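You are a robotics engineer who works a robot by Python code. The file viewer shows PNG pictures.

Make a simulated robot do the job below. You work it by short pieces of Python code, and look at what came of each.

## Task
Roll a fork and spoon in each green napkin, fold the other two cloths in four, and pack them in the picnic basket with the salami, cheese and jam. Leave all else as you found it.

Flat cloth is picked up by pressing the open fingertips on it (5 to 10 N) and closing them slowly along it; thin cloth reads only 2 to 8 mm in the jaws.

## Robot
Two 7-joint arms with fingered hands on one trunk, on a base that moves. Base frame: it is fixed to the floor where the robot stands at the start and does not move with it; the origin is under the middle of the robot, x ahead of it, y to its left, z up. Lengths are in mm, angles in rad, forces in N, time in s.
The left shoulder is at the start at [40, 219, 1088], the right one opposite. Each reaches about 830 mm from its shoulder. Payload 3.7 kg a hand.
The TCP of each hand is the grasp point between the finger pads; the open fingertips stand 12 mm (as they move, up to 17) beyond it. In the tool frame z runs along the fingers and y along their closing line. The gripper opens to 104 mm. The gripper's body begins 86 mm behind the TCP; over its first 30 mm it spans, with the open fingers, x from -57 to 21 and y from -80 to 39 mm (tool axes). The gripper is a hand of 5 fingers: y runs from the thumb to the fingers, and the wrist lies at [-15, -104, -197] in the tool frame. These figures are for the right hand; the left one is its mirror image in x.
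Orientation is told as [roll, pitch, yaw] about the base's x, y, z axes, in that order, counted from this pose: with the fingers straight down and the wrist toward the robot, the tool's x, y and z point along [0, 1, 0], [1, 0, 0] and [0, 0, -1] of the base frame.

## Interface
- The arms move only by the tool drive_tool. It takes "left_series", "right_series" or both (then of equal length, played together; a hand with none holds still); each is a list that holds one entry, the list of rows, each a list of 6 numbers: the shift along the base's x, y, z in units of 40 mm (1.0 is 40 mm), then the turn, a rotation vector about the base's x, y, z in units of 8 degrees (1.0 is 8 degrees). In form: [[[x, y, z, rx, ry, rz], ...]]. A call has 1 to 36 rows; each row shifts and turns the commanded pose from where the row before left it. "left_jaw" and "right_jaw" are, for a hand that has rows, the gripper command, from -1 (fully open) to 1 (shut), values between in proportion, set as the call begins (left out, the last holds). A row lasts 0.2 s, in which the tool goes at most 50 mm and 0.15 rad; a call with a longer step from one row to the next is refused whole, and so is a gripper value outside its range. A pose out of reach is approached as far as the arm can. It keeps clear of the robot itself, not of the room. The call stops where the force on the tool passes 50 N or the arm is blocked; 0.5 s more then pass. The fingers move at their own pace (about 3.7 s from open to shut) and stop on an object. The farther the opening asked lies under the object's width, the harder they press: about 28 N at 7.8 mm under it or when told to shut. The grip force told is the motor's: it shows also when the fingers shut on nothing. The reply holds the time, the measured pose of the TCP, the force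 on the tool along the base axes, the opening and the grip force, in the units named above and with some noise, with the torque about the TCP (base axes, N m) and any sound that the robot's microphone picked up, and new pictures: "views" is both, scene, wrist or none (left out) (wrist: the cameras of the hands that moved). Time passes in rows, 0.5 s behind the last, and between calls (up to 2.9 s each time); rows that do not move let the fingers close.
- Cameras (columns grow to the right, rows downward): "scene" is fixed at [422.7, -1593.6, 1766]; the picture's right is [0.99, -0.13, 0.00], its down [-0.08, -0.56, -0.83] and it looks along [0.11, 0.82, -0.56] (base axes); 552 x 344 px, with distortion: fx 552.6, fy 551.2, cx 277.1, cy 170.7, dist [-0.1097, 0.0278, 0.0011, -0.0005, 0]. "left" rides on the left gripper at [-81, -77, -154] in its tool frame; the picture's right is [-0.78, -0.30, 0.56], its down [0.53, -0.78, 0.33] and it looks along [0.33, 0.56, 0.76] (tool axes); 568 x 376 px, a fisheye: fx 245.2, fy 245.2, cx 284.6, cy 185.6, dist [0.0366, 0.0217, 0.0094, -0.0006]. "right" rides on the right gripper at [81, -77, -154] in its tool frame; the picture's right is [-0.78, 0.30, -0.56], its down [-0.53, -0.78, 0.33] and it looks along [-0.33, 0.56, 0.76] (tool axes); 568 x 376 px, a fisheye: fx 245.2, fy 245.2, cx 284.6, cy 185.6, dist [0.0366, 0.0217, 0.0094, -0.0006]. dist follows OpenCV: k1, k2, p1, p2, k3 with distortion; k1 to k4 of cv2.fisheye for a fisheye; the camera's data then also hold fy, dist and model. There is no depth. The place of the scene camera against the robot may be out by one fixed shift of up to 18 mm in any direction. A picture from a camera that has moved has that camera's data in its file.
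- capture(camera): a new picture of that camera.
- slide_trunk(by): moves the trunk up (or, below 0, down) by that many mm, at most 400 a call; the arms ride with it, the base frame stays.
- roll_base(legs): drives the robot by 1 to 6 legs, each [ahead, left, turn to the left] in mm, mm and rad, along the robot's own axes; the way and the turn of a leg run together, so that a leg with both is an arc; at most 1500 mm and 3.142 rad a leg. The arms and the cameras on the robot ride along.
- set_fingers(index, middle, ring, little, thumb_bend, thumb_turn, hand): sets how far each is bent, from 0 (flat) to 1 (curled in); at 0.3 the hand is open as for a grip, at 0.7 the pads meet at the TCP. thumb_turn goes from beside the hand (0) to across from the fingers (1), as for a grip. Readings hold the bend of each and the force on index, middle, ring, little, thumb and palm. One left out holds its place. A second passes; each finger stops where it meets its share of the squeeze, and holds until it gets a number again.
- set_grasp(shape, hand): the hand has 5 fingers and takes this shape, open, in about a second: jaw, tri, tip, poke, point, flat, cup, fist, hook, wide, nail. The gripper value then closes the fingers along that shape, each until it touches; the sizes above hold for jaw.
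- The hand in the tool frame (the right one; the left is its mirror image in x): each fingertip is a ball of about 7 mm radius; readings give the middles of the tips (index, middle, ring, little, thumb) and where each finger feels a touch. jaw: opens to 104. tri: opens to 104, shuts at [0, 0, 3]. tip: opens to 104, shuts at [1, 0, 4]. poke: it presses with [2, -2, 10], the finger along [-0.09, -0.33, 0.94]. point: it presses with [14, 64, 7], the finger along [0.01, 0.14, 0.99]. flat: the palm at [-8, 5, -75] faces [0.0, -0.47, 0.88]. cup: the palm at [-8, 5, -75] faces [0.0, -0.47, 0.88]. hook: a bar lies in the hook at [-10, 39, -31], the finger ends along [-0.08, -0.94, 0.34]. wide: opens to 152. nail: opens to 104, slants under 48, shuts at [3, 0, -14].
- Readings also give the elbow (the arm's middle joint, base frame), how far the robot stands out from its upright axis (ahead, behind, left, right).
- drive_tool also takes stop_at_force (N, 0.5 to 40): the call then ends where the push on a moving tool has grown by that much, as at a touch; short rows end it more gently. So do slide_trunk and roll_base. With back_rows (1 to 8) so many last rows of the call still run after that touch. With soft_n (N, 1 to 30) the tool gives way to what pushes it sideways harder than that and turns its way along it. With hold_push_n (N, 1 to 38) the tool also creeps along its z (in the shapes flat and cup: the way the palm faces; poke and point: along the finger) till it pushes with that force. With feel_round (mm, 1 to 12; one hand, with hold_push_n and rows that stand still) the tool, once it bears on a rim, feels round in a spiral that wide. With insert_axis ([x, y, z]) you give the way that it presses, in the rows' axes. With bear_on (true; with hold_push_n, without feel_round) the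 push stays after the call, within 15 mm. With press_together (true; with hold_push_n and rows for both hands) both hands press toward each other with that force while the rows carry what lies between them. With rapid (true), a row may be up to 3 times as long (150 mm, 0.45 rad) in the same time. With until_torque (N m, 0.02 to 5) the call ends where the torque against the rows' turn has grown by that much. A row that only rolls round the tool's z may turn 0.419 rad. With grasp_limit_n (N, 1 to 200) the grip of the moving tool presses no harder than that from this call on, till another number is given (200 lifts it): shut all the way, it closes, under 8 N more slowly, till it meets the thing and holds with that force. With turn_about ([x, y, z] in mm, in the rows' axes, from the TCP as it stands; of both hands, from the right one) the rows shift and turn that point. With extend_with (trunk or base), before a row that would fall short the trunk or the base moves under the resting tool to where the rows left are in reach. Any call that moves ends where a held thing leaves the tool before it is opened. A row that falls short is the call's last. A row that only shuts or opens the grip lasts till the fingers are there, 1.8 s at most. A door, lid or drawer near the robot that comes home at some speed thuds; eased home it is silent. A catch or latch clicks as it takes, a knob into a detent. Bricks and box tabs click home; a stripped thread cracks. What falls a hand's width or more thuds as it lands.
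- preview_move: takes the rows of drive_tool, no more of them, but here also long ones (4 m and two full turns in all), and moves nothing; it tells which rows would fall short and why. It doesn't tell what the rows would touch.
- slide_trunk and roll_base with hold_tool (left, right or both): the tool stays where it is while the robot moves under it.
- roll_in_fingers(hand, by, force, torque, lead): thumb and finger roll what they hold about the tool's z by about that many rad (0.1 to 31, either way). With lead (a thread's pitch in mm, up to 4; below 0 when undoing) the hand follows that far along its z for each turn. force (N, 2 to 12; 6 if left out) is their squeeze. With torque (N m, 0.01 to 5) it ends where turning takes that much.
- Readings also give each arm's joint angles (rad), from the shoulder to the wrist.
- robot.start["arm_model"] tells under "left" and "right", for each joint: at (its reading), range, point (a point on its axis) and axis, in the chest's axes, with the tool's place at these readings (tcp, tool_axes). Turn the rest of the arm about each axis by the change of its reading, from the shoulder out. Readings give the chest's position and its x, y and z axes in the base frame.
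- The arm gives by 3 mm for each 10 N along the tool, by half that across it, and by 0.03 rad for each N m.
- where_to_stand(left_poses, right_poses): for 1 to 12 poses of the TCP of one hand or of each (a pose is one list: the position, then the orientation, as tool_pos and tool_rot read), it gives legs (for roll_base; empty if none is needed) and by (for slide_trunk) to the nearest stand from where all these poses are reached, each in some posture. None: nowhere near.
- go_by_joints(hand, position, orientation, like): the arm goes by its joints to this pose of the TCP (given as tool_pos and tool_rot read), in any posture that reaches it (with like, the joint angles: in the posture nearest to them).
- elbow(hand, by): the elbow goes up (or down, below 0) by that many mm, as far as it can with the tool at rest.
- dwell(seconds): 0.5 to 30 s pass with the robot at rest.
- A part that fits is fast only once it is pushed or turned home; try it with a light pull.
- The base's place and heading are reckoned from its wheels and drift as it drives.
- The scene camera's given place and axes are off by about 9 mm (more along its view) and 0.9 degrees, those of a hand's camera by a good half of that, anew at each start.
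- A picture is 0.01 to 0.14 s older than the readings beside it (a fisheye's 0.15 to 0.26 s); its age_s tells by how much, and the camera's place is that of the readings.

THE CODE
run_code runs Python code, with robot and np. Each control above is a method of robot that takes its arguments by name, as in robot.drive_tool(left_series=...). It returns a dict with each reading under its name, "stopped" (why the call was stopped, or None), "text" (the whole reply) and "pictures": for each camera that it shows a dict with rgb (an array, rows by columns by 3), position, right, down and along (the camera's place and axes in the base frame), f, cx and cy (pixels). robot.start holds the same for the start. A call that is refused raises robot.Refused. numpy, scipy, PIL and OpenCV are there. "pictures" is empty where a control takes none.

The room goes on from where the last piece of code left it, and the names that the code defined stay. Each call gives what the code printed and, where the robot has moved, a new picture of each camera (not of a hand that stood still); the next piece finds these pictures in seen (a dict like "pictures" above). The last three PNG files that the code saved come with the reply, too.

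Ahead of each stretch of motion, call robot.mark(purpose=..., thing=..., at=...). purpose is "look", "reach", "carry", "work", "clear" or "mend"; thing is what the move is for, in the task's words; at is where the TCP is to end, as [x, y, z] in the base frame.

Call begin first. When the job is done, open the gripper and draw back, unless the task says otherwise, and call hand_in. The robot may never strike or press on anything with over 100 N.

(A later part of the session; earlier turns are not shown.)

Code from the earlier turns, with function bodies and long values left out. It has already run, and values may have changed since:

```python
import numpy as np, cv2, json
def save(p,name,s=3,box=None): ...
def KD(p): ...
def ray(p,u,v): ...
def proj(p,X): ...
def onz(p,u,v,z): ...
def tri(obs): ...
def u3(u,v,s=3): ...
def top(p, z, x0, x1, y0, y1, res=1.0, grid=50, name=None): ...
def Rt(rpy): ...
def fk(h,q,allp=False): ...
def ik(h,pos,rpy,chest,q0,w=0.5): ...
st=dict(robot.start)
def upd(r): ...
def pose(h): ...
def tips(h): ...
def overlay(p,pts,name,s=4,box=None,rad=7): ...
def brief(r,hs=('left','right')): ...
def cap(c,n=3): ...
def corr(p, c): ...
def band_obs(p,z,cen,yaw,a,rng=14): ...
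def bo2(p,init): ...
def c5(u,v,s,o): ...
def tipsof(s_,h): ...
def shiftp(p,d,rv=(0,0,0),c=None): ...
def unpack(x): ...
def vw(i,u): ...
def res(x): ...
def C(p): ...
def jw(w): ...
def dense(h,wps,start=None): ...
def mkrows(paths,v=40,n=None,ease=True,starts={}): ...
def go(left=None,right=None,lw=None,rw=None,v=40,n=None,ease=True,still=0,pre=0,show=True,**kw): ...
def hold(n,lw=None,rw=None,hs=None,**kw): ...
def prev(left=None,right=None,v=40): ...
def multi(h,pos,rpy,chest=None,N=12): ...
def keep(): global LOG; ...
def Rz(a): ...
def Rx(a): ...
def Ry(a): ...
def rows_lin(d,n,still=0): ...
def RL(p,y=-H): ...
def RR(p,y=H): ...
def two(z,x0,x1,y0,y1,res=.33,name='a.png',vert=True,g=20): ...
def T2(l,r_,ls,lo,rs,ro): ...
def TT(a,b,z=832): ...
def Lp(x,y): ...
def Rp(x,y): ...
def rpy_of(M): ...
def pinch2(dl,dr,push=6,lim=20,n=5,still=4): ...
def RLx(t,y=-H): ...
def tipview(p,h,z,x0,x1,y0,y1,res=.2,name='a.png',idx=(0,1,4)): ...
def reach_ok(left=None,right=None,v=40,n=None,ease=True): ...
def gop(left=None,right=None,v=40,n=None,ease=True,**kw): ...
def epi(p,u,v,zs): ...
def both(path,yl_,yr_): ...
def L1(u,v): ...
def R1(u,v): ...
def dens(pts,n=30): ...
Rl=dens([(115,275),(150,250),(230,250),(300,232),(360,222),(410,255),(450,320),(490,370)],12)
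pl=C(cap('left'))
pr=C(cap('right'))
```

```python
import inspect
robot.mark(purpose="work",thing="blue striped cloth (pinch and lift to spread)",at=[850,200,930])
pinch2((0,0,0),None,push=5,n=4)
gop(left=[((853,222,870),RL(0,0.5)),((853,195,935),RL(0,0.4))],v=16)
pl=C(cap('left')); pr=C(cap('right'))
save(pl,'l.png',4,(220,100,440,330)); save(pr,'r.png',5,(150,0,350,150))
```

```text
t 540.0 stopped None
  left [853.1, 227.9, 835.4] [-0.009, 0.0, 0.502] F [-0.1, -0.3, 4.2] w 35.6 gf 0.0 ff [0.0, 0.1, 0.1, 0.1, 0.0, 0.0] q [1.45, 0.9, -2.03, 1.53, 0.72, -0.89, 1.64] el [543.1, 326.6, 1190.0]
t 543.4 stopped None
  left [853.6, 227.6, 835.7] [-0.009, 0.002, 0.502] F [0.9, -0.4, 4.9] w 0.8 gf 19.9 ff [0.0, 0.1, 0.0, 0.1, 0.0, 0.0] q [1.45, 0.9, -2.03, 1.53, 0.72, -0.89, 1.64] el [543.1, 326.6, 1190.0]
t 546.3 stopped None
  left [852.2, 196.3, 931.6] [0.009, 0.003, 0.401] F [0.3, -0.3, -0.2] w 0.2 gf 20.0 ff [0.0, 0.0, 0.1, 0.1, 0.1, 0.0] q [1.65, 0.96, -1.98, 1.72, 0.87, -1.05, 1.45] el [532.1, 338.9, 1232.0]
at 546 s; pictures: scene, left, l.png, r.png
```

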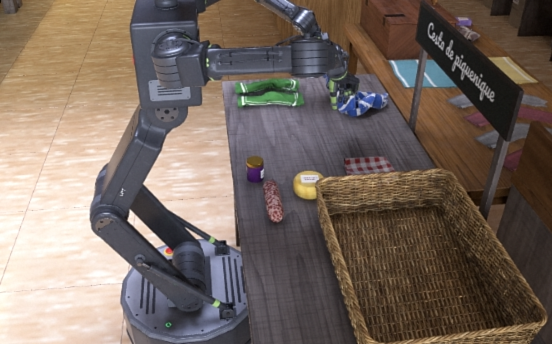

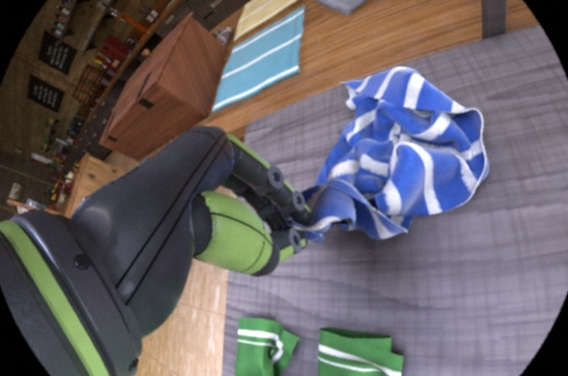

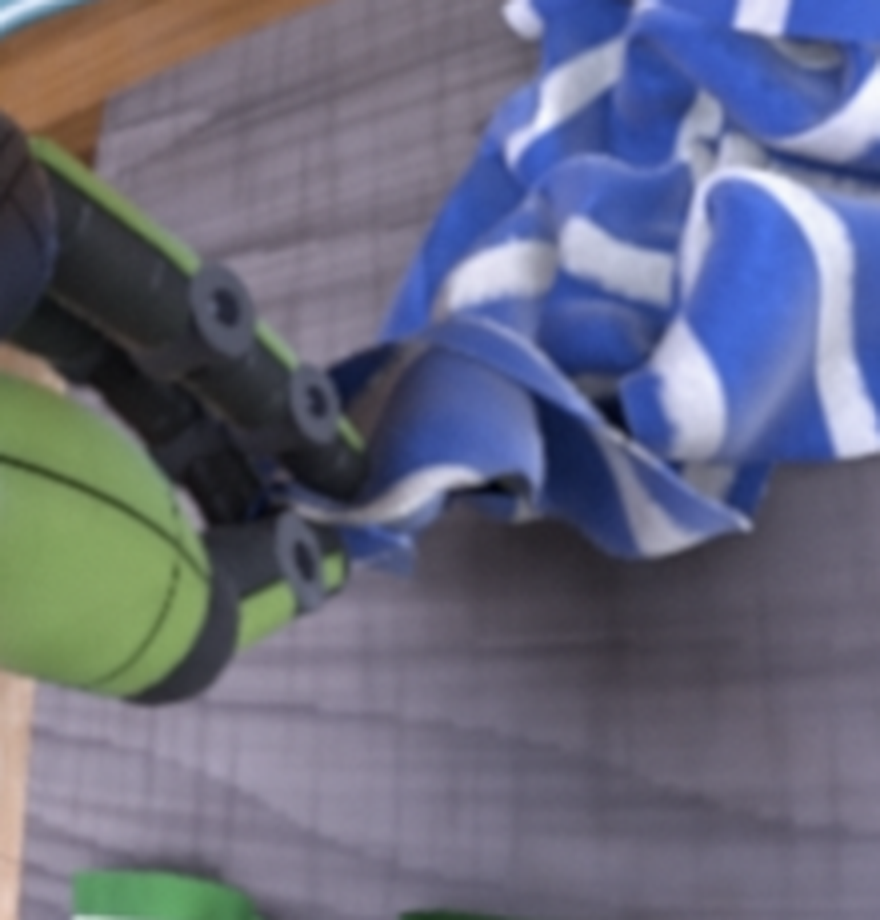

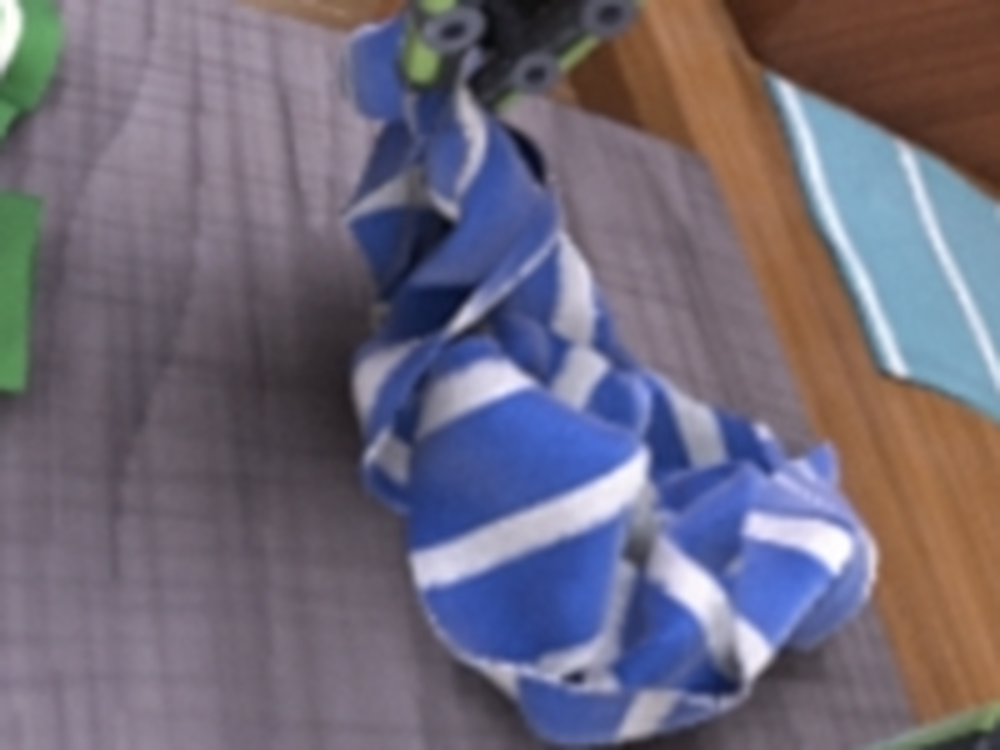

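```python
Lp=[((870,160,1030),RL(-0.1,0.3)),((860,135,1170),RL(-0.4,0.1)),((820,120,1300),RL(-0.7,0.0))]
Rp=[((790,-80,990),(0,-0.4,0.9)),((770,-70,1030),(0,-0.8,0.9))]
print(reach_ok(Lp,Rp,25))
robot.mark(purpose="work",thing="blue striped cloth (lift to let it hang out)",at=[820,120,1300])
gop(left=Lp,right=Rp,v=25,still=3)
pl=C(cap('left')); pr=C(cap('right')); ps=C(cap('scene',6))
save(pr,'r.png',2); save(ps,'s.png',6,(260,0,420,130))
```

```text
True
t 550.6 stopped None
  left [820.4, 119.9, 1300.7] [0.002, -0.7, -0.005] F [-0.3, -1.5, -0.6] w 0.0 gf 20.2 ff [0.0, 0.0, 0.1, 0.0, 0.1, 0.0] q [2.18, 1.16, -1.67, 2.17, 0.84, -1.14, 1.19] el [455.1, 371.0, 1307.9]
  right [770.2, -69.9, 1030.5] [-0.009, -0.796, 0.909] F [0.3, -0.7, -1.3] w 40.4 gf 0.0 ff [0.0, 0.1, 0.0, 0.0, 0.1, 0.0] q [1.01, 0.67, -1.39, 2.06, -0.08, -0.48, 1.2] el [564.1, -529.0, 1090.0]
at 554 s; pictures: scene, right, left, r.png, s.png
```

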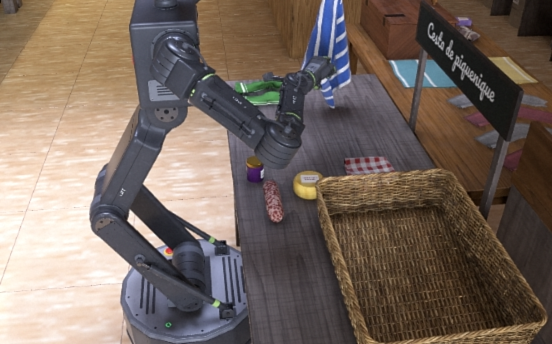

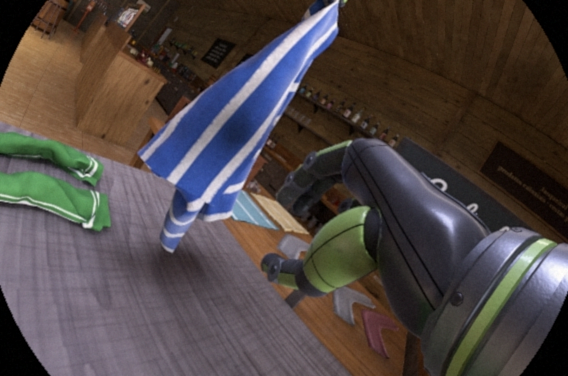

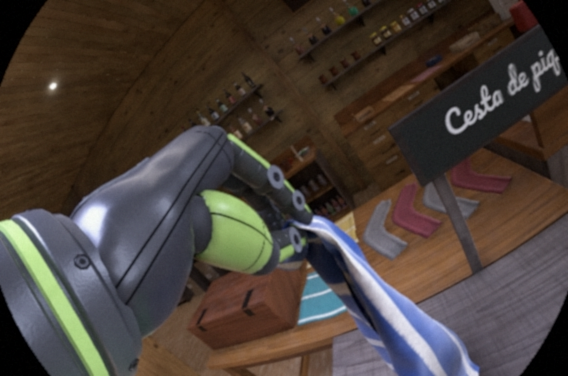

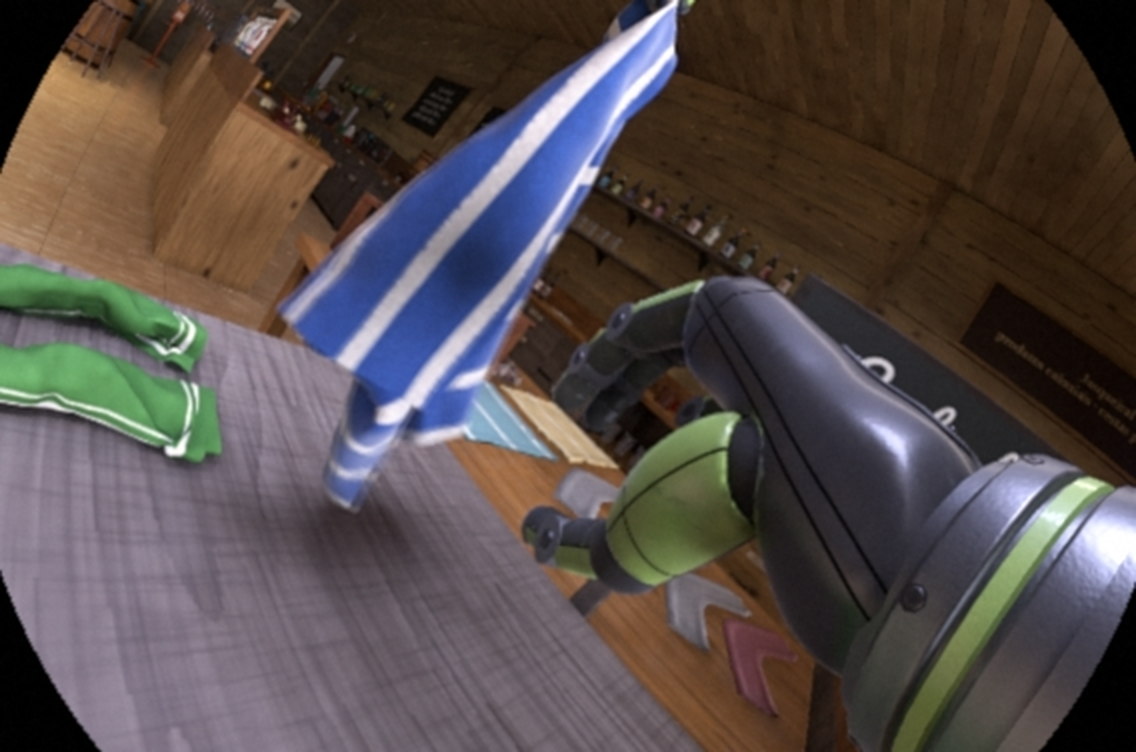

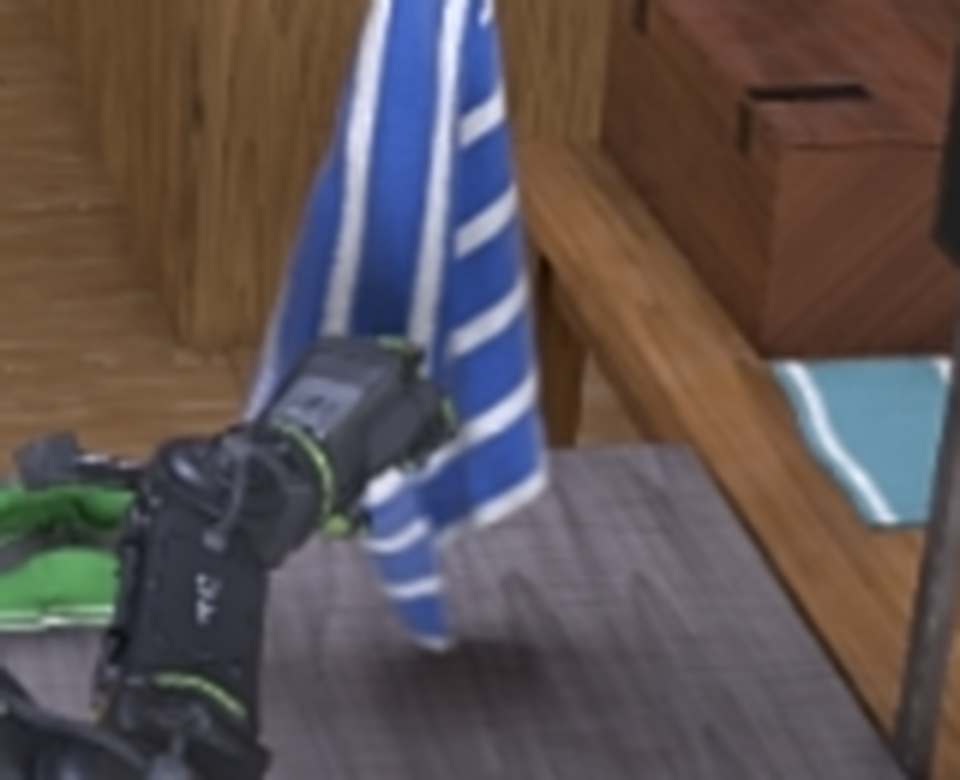

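```python
pr=C(cap('right')); ps=C(cap('scene',6)); pl=C(cap('left'))
save(pr,'r.png',7,(125,100,285,265)); save(ps,'s.png',9,(285,0,375,115)); save(pl,'l.png',4,(280,190,530,376))
print('K4',tri([(pr,232,217),(ps,260+545/6,487/6)]))
print('K3',tri([(pr,176,255),(ps,260+445/6,648/6)]))
print(pr['position'])
```

```text
K4 (array([907.3,  80.6, 935.9]), [0.7, 0.7])
K3 (array([858.6,  91.6, 830.3]), [1.6, 1.6])
[ 606.305 -146.43  1081.328]
at 555 s; pictures: r.png, s.png, l.png
```

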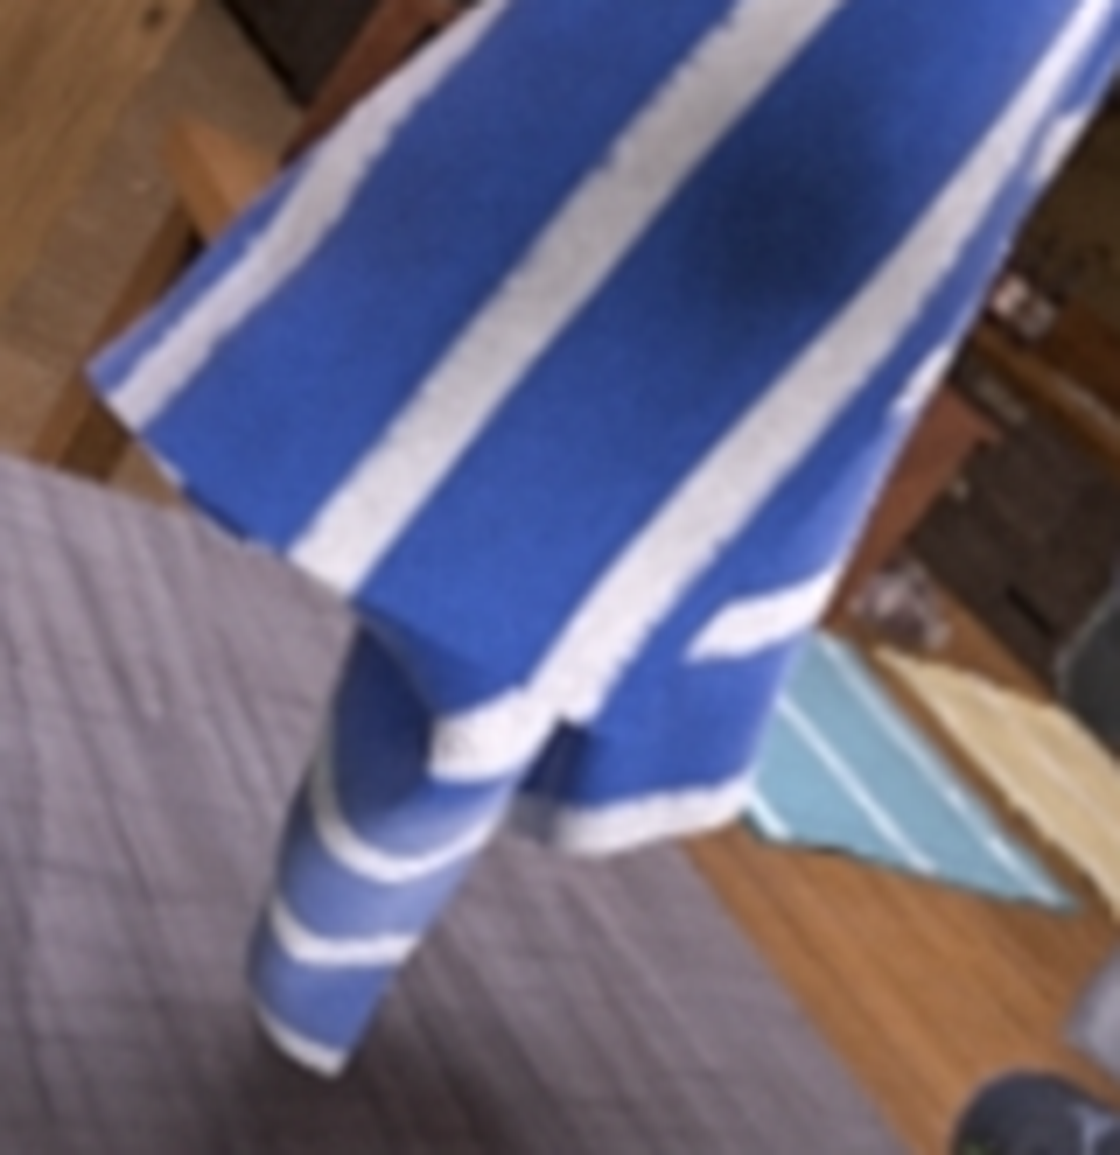

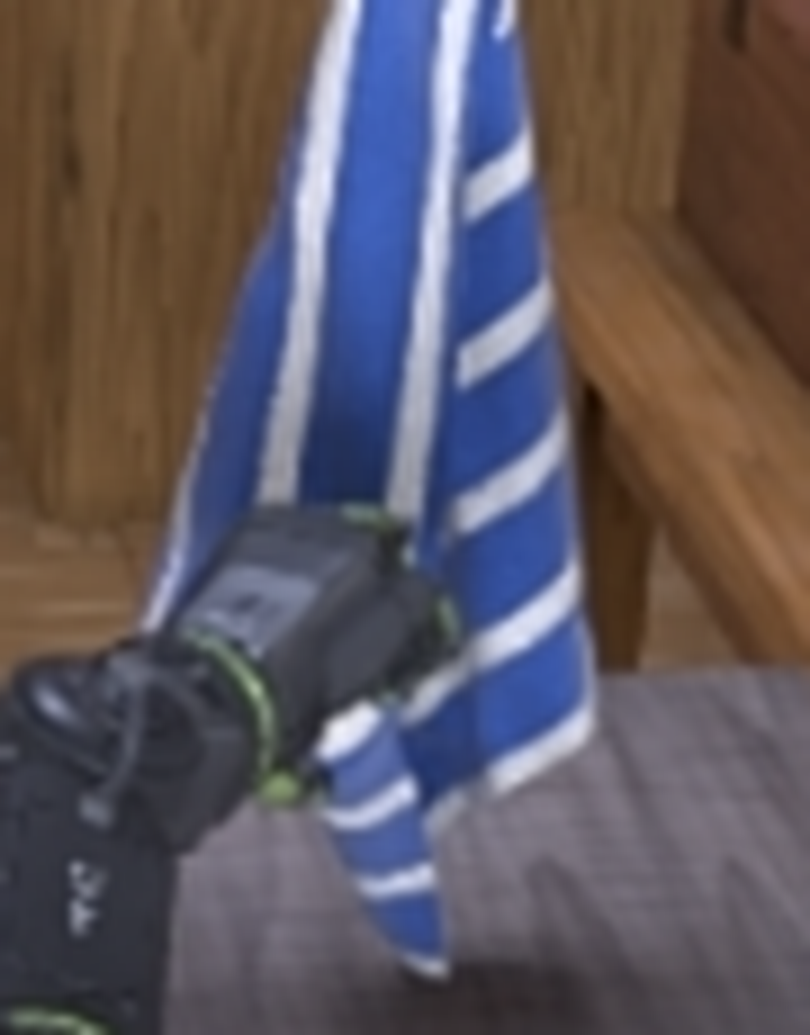

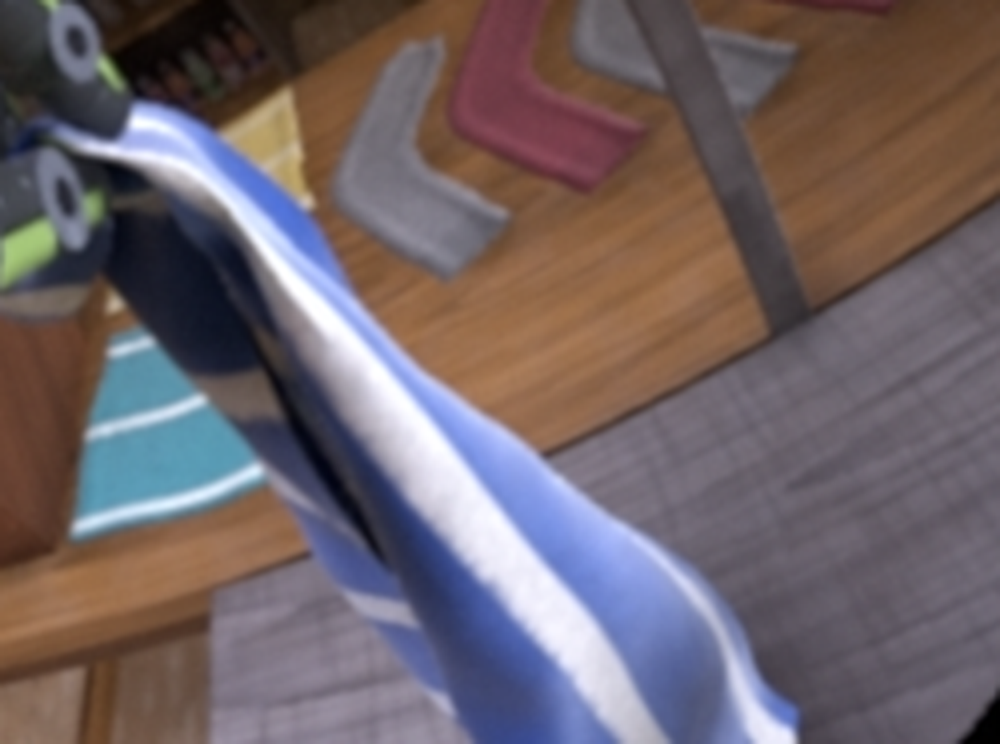

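```python
def R2(u,v): return (pr,125+u/7,100+v/7)
def S2(u,v): return (ps,285+u/9,v/9)
def match(a,line,f):
    best=None
    for b in line:
        P,e=tri([a,f(*b)])
        if best is None or sum(e)<best[0]: best=(sum(e),P,b)
    return best
edge=dens([(250,270),(185,480),(145,625),(100,790)],30)
print('K2',match(R2(88,372),edge,S2))
print('edge',match(R2(300,165),edge,S2))
s2=dens([(340,0),(300,220),(275,500),(255,750)],30)
print('s2 end',match(R2(322,578),s2,S2)); print('s2 mid',match(R2(600,220),s2,S2))
s3=dens([(460,0),(425,250),(400,510),(380,760)],30)
print('s3 end',match(R2(560,705),s3,S2)); print('s3 mid',match(R2(850,330),s3,S2))
for h in ['left','right']:
    m=robot.start['arm_model'][h]
    js=m['joints'] if isinstance(m,dict) and 'joints' in m else m
    try: print(h,[j['range'] for j in js])
    except Exception as e: print(m.keys())
```

```text
K2 (0.6, array([744.8, 147.5, 958.4]), array([145., 625.]))
edge (0.2, array([ 753. ,  131.8, 1015.4]), array([178.333, 504.167]))
s2 end (1.2, array([779.8,  94.3, 957.4]), array([260.333, 683.333]))
s2 mid (1.0, array([ 779.6,   82.8, 1040.7]), array([275.833, 490.667]))
s3 end (0.6, array([822. ,  67.5, 959.8]), array([384.667, 701.667]))
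s3 mid (0.2, array([ 822.6,   63.1, 1049. ]), array([402.5, 484. ]))
dict_keys(['at', 'range', 'point', 'axis', 'slides', 'tcp', 'tool_axes'])
dict_keys(['at', 'range', 'point', 'axis', 'slides', 'tcp', 'tool_axes'])
at 555 s; pictures: none, as the robot has not moved
```

```python
for h in ['left','right']: print(h,np.round(robot.start['arm_model'][h]['range'],2).tolist())
Pq,Rq=pose('right'); print(np.round((np.array(tips('right'))-Pq)@Rq,0))
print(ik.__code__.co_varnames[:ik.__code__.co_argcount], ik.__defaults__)
print([k for k in st.keys()])
def Rair(o_ang,a):
    o=np.array([np.cos(o_ang),np.sin(o_ang),0]); z=-o*np.sin(a)+np.array([0,0,-np.cos(a)]); x=o*np.cos(a)+np.array([0,0,-np.sin(a)])
    return np.stack([x,np.cross(z,x),z],1)
print(ik('right',(750,-100,980),rpy_of(Rair(2.8,1.1)),(300,-131,1225),[1.01, 0.67, -1.39, 2.06, -0.08, -0.48, 1.2]))
```

```text
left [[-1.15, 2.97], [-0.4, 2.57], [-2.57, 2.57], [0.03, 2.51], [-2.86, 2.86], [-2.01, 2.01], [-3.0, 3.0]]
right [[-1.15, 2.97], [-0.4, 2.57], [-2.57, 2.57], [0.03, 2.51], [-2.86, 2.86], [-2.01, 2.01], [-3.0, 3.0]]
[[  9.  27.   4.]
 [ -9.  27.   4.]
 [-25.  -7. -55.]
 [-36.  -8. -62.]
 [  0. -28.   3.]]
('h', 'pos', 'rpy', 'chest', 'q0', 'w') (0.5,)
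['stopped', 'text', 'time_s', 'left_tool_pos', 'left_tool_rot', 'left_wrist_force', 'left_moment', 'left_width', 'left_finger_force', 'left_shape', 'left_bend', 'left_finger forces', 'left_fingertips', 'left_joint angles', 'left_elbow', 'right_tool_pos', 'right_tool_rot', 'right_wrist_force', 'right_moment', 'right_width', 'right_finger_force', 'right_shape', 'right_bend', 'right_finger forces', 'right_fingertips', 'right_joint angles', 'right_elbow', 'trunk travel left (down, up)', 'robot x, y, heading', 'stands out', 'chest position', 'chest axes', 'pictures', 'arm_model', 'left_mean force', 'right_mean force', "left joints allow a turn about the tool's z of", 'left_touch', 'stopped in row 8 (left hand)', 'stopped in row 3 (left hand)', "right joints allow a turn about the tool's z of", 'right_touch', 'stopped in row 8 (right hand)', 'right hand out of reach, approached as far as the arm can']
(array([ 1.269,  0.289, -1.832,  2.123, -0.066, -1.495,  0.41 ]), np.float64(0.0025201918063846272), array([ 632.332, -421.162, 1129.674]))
at 555 s; pictures: none, as the robot has not moved
```

```python
ch=(300,-131,1225)
qL0=[2.18, 1.16, -1.67, 2.17, 0.84, -1.14, 1.19]
for pos in [(800,120,1330),(760,120,1330),(800,200,1330),(850,50,1330),(700,50,1330)]:
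  for tilt in [-0.7,-1.1,-0.3]:
    q=np.array(qL0); out=[]
    for ph in np.linspace(0,2.0,11):
        s=min(1,ph/1.0)
        p=np.array((820,120,1300))*(1-s)+np.array(pos)*s
        q,e,el=ik('left',p,(0,-0.7*(1-s)+tilt*s,ph),ch,q)
        if e>1: break
        last=(round(ph,1),np.round(q,2).tolist(),np.round(el).tolist())
    print(pos,tilt,last)
```

```text
(800, 120, 1330) -0.7 (np.float64(1.4), [2.57, 0.04, -2.5, 1.45, 1.59, -1.96, 2.01], [522.0, 89.0, 1484.0])
(800, 120, 1330) -1.1 (np.float64(1.0), [2.61, 0.16, -2.46, 1.95, 1.07, -1.96, 2.2], [511.0, 129.0, 1489.0])
(800, 120, 1330) -0.3 (np.float64(1.4), [2.55, 0.21, -2.33, 1.3, 1.72, -1.96, 1.91], [523.0, 142.0, 1478.0])
(760, 120, 1330) -0.7 (np.float64(1.4), [2.68, 0.05, -2.5, 1.62, 1.67, -1.96, 2.09], [492.0, 94.0, 1503.0])
(760, 120, 1330) -1.1 (np.float64(1.0), [2.72, 0.14, -2.47, 2.09, 1.19, -1.96, 2.28], [482.0, 120.0, 1507.0])
(760, 120, 1330) -0.3 (np.float64(1.4), [2.66, 0.25, -2.35, 1.48, 1.8, -1.96, 1.99], [493.0, 154.0, 1495.0])
(800, 200, 1330) -0.7 (np.float64(1.4), [2.57, 0.28, -2.48, 1.56, 1.38, -1.96, 1.98], [517.0, 165.0, 1477.0])
(800, 200, 1330) -1.1 (np.float64(1.0), [2.61, 0.45, -2.5, 2.05, 0.82, -1.96, 2.1], [500.0, 216.0, 1468.0])
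(800, 200, 1330) -0.3 (np.float64(1.6), [2.55, 0.27, -2.5, 1.21, 1.72, -1.96, 1.88], [523.0, 163.0, 1473.0])
(850, 50, 1330) -0.7 (np.float64(1.2), [2.42, -0.01, -2.29, 1.27, 1.38, -1.96, 1.89], [557.0, 70.0, 1455.0])
(850, 50, 1330) -1.1 (np.float64(1.0), [2.45, -0.01, -2.39, 1.62, 1.07, -1.96, 2.08], [551.0, 71.0, 1461.0])
(850, 50, 1330) -0.3 (np.float64(1.4), [2.39, -0.07, -2.4, 0.86, 1.78, -1.96, 1.76], [563.0, 52.0, 1447.0])
(700, 50, 1330) -0.7 (np.float64(1.4), [2.84, -0.15, -2.46, 1.68, 1.95, -1.96, 2.17], [445.0, 30.0, 1519.0])
(700, 50, 1330) -1.1 (np.float64(1.2), [2.86, -0.25, -2.44, 1.96, 1.69, -1.96, 2.32], [438.0, -0.0, 1514.0])
(700, 50, 1330) -0.3 (np.float64(1.4), [2.81, 0.1, -2.34, 1.59, 2.06, -1.96, 2.13], [454.0, 105.0, 1521.0])
at 555 s; pictures: none, as the robot has not moved
```

```python
Lp=[((830,90,1312),(0,-0.7,0.25)),((850,30,1320),(0,-0.7,0.7))]
Rp=[((705,-60,1035),Rair(2.75,0.9)),((690,15,1030),Rair(2.85,1.05))]
print(reach_ok(Lp,Rp,14))
robot.mark(purpose="reach",thing="blue striped cloth (second corner)",at=[690,15,1030])
gop(left=Lp,right=Rp,v=12,still=4,rw=44)
pl=C(cap('left')); pr=C(cap('right')); ps=C(cap('scene',6))
save(pr,'r.png',2); save(ps,'s.png',6,(260,0,420,140))
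```

```text
Traceback (most recent call last):
  File "code177", line 3, in <module>
    print(reach_ok(Lp,Rp,14))
          ~~~~~~~~^^^^^^^^^^
  File "code108", line 4, in reach_ok
    t=robot.preview_move(**{h+'_series':[x] for h,x in rows.items()})['text']
      ~~~~~~~~~~~~~~~~~~^^^^^^^^^^^^^^^^^^^^^^^^^^^^^^^^^^^^^^^^^^^^^
Refused: the rows must be a list of 1 to 36 entries
at 555 s; pictures: none, as the robot has not moved
```

```python
import dis
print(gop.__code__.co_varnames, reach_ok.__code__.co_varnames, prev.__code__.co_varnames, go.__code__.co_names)
print(reach_ok(Lp,Rp,30))
```

```text
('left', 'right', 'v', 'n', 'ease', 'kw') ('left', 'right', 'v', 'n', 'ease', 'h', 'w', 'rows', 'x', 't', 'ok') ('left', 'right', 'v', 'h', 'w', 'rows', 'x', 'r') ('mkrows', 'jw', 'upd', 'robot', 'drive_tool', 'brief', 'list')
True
at 555 s; pictures: scene
```

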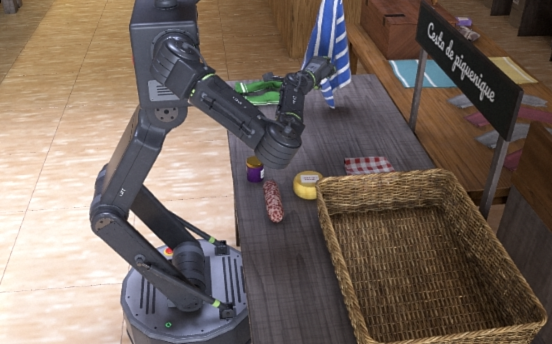

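```python
robot.mark(purpose="reach",thing="blue striped cloth (second corner)",at=[690,15,1030])
gop(left=Lp,right=Rp,n=24,still=4,rw=44)
pl=C(cap('left')); pr=C(cap('right')); ps=C(cap('scene',6))
save(pr,'r.png',2); save(ps,'s.png',6,(260,0,420,140))
```

```text
t 561.1 stopped None
  left [849.5, 30.0, 1319.3] [-0.002, -0.7, 0.702] F [-0.6, -0.5, -0.4] w 0.0 gf 20.1 ff [0.0, 0.0, 0.0, 0.0, 0.0, 0.0] q [2.29, 0.35, -1.86, 1.73, 0.94, -1.91, 1.76] el [569.2, 179.1, 1422.0]
  right [689.1, 14.9, 1029.8] [-1.046, -0.002, 1.279] F [-0.4, 0.0, -2.2] w 44.0 gf 0.1 ff [0.1, 0.0, 0.0, 0.0, 0.0, 0.0] q [1.4, -0.11, -1.75, 2.02, 0.19, -1.7, 0.46] el [646.2, -293.0, 1166.1]
at 564 s; pictures: scene, right, left, r.png, s.png
```

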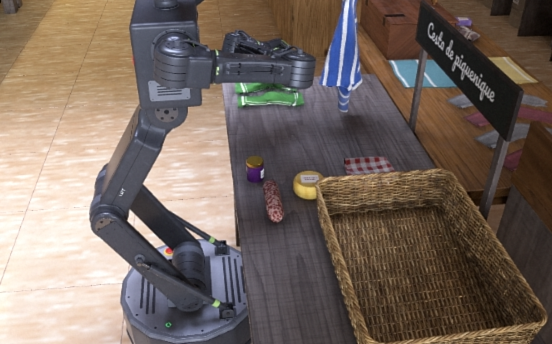

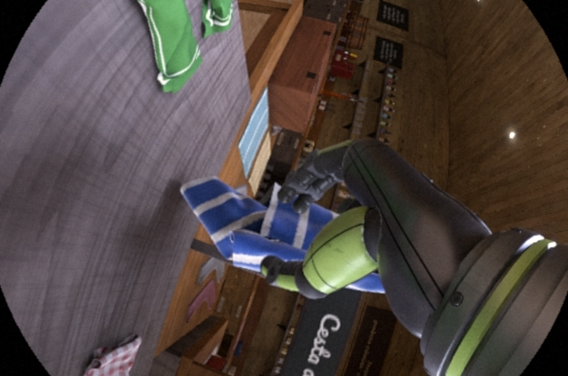

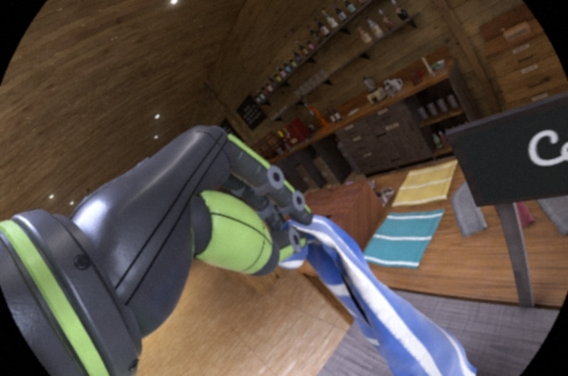

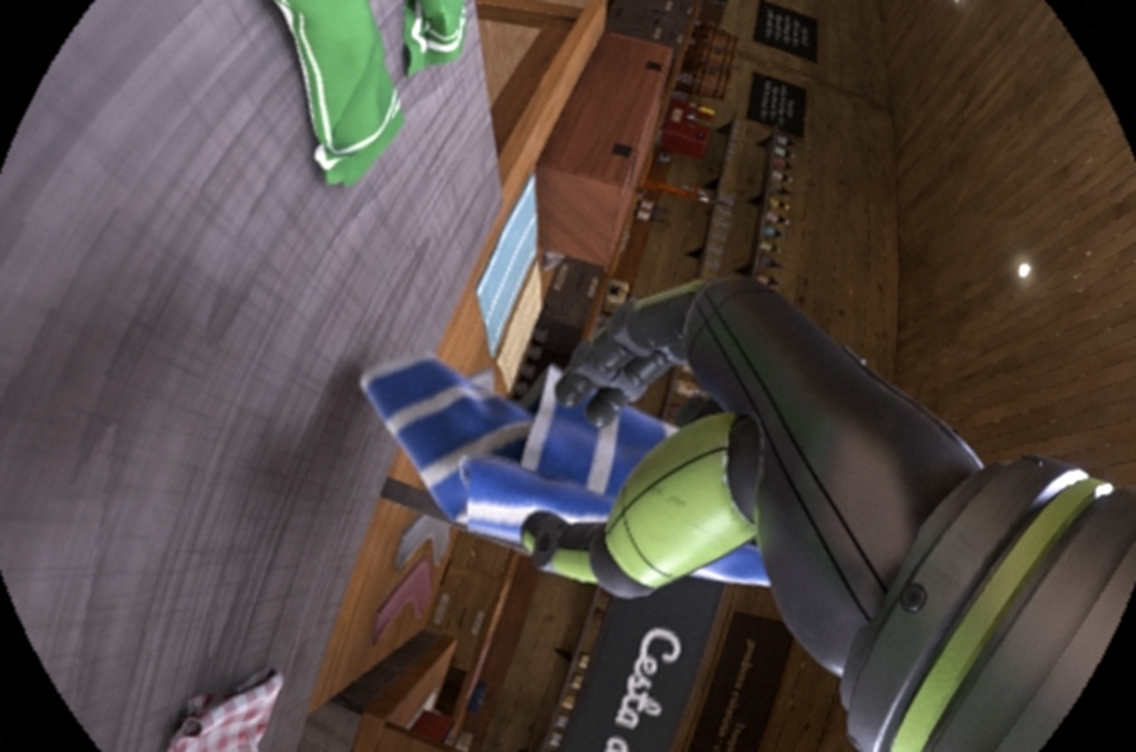

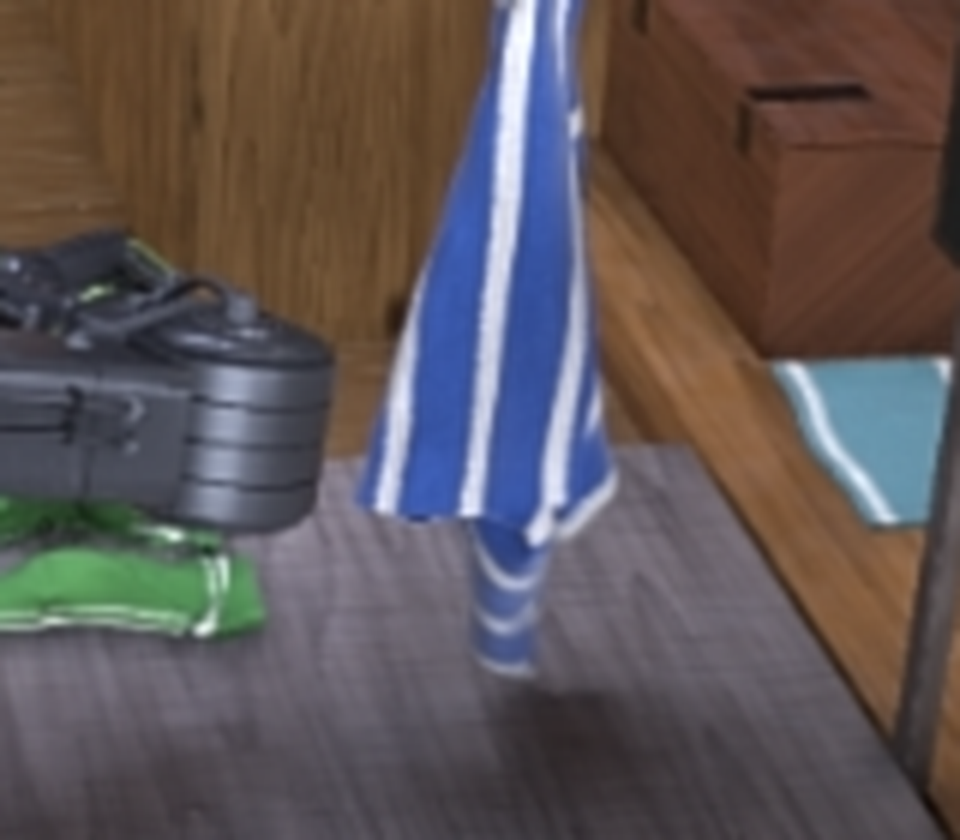

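```python
pr=C(cap('right')); ps=C(cap('scene',6))
save(pr,'r.png',9,(205,180,325,295)); save(ps,'s.png',14,(305,35,375,105))
```

```text
at 564 s; pictures: r.png, s.png
```

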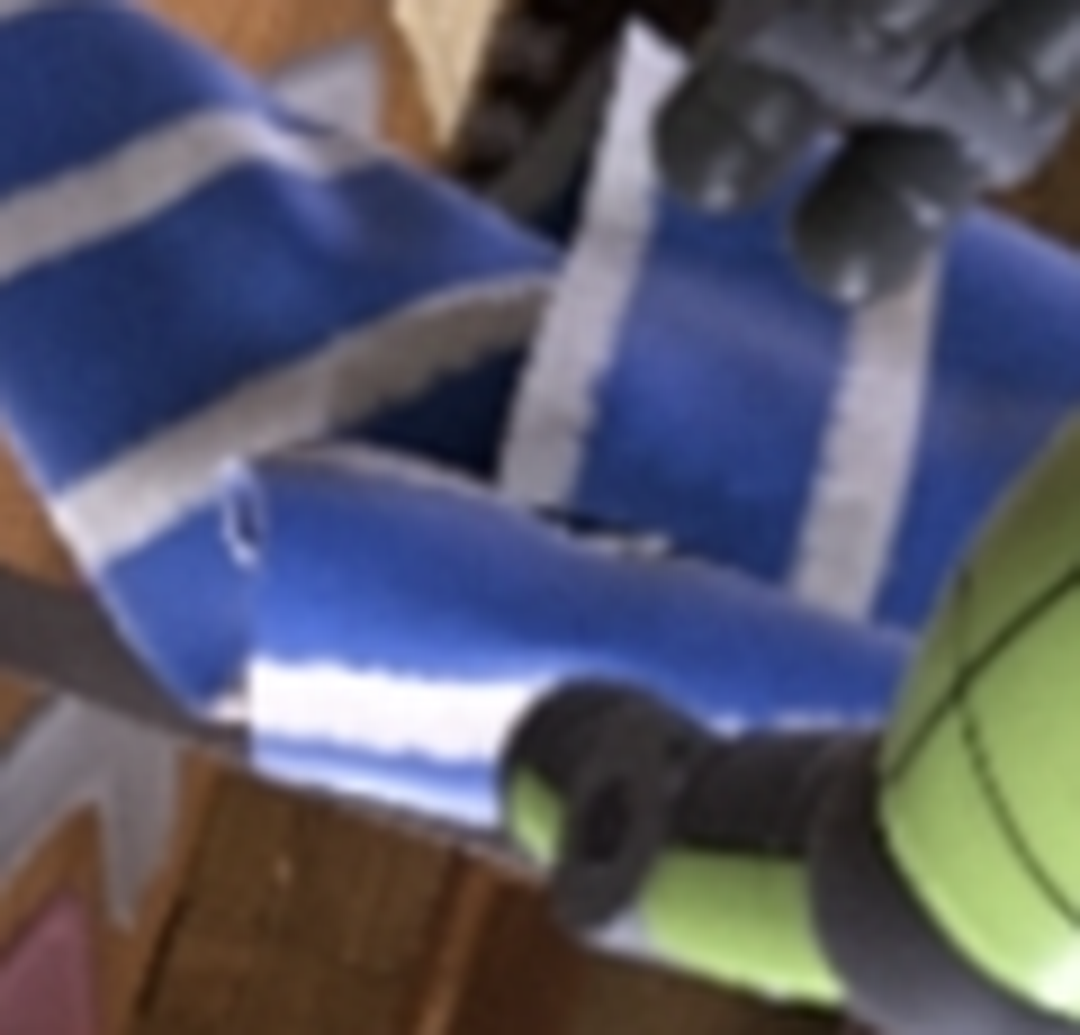

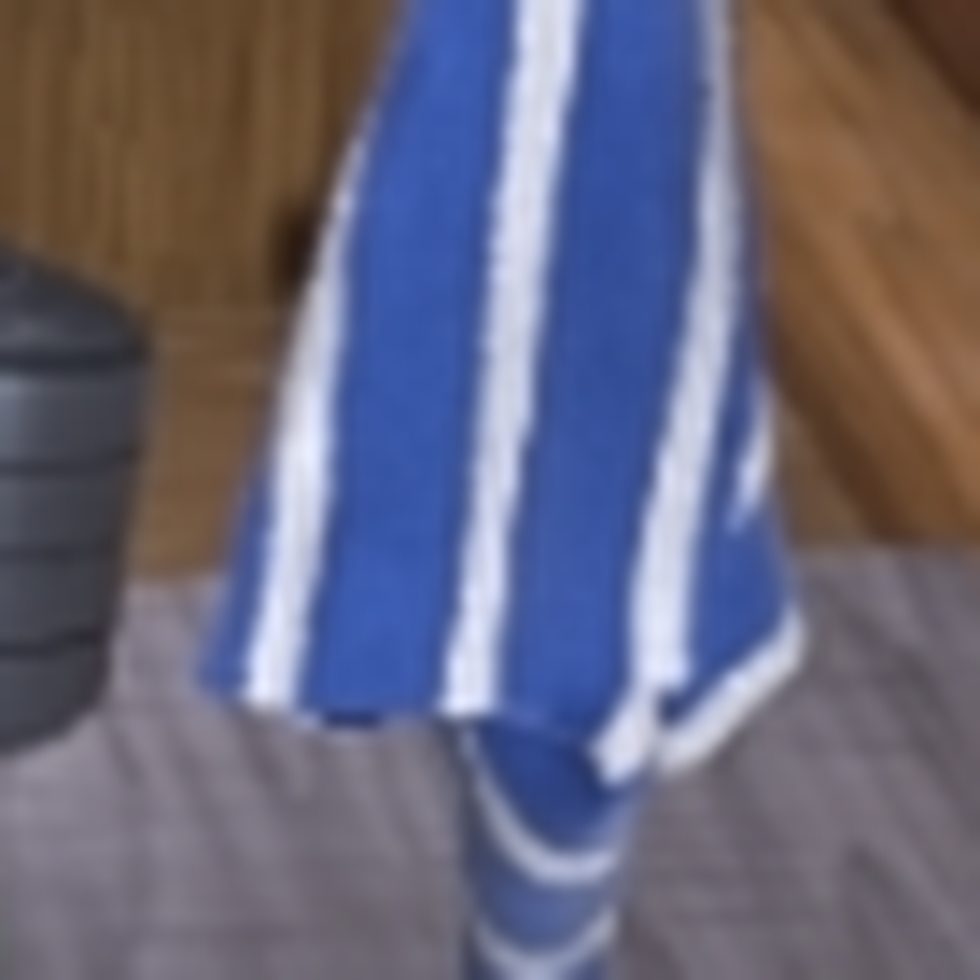

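```python
def R3(u,v): return (pr,205+u/9,180+v/9)
def S3(u,v): return (ps,305+u/14,35+v/14)
print('b',tri([R3(250,700),S3(470,712)]))
for nm,s in [('K2',(200,680)),('a',(272,703)),('dark',(350,722))]:
    for r in [(232,467),(245,560),(262,470)]:
        print(nm,r,tri([R3(*r),S3(*s)]))
pr=C(cap('right',6)) if 'n' in cap.__code__.co_varnames else pr
save(pr,'r.png',18,(222,220,290,270)); save(pl,'l.png',6,(265,200,430,376))
for P in [(775,0,975),(775,20,975),(775,-20,975)]: print(P,proj(pr,np.array(P)))
```

```text
b (array([836.5, -25.6, 972.1]), [2.3, 2.3])
K2 (232, 467) (array([779.2,   4. , 970.1]), [1.4, 1.4])
K2 (245, 560) (array([776.8,  -6.7, 975.9]), [1.0, 1.0])
K2 (262, 470) (array([779.5,   4.2, 972.1]), [0.5, 0.5])
a (232, 467) (array([796.9,   4.3, 964.6]), [0.0, 0.0])
a (245, 560) (array([794.2,  -7.2, 970.8]), [0.4, 0.4])
a (262, 470) (array([797.1,   4.5, 966.7]), [2.0, 2.0])
dark (232, 467) (array([816.1,   4.8, 959.2]), [0.8, 0.8])
dark (245, 560) (array([813.1,  -7.4, 965.9]), [1.3, 1.3])
dark (262, 470) (array([816.3,   5. , 961.5]), [3.0, 3.0])
(775, 0, 975) [[234.032 236.179]]
(775, 20, 975) [[240.068 219.581]]
(775, -20, 975) [[228.026 252.962]]
at 564 s; pictures: r.png, l.png
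```

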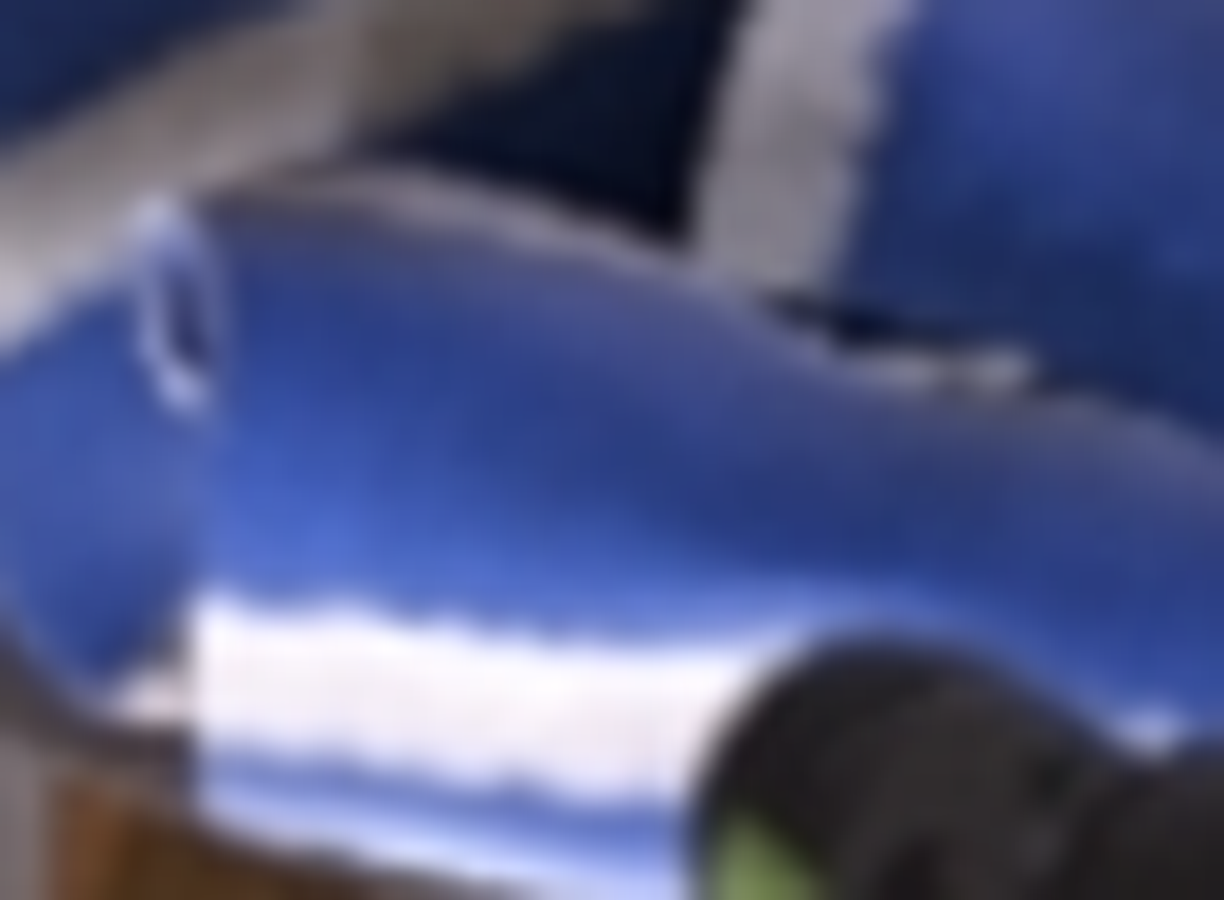

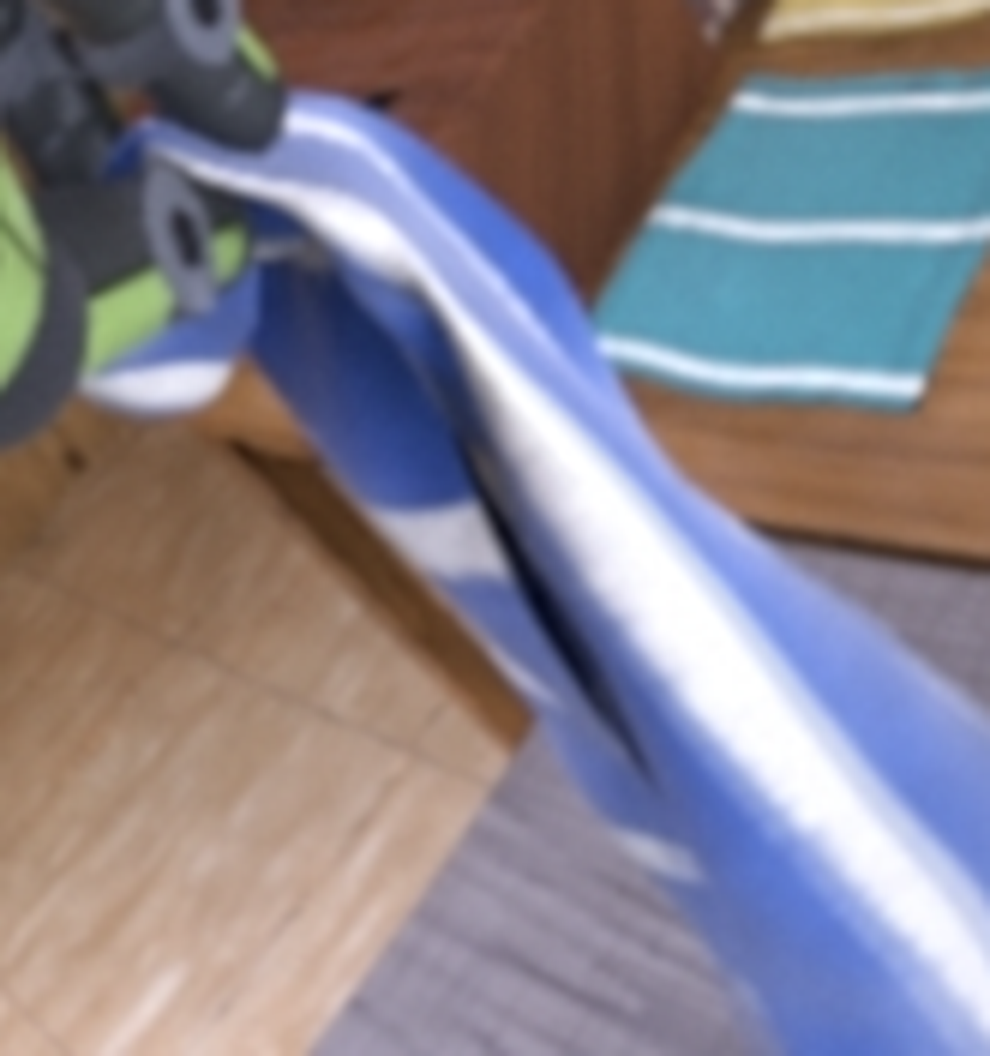

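```python
print('a',tri([R3(250,700),S3(272,703)])); print('b',tri([R3(252,768),S3(470,712)]))
print('nose',tri([R3(258,590),S3(200,680)]))
print('K3',tri([(pr,182,188),(ps,260+515/6,675/6)]))
nose=dens([(200,680),(250,480),(300,290)],30)
print('nose up',match(R3(450,590),nose,S3), match(R3(650,630),nose,S3))
```

```text
a (array([790.2, -24. , 978.9]), [0.1, 0.1])
b (array([834. , -34.8, 976.5]), [2.5, 2.5])
nose (array([776.2,  -9.9, 978.3]), [0.3, 0.3])
K3 (array([890. ,  49.2, 832. ]), [0.3, 0.3])
nose up (0.0, array([782.7,  -1.9, 999.9]), array([225., 580.])) (0.4, array([ 788.3,    1.5, 1025. ]), array([251.667, 473.667]))
at 564 s; pictures: none, as the robot has not moved
```

```python
Rg=Rair(2.9,1.05)
Rp=[((745,4,1018),Rg),((797,-8,996),Rg)]
robot.mark(purpose="reach",thing="blue striped cloth (second corner)",at=[797,-8,996])
gop(right=Rp,v=12,rw=54)
pr=C(cap('right')); ps=C(cap('scene',6))
save(pr,'r.png',4,(170,130,400,330)); save(ps,'s.png',10,(290,20,380,115))
```

```text
t 566.6 stopped None
  right [797.5, -8.5, 996.1] [-1.056, -0.002, 1.326] F [-0.6, 0.2, -2.1] w 52.0 gf 0.2 ff [0.1, 0.0, 0.0, 0.0, 0.1, 0.1] q [1.29, 0.1, -1.69, 1.82, 0.09, -1.28, 0.28] el [643.8, -362.0, 1133.0]
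at 567 s; pictures: scene, right, r.png, s.png
```

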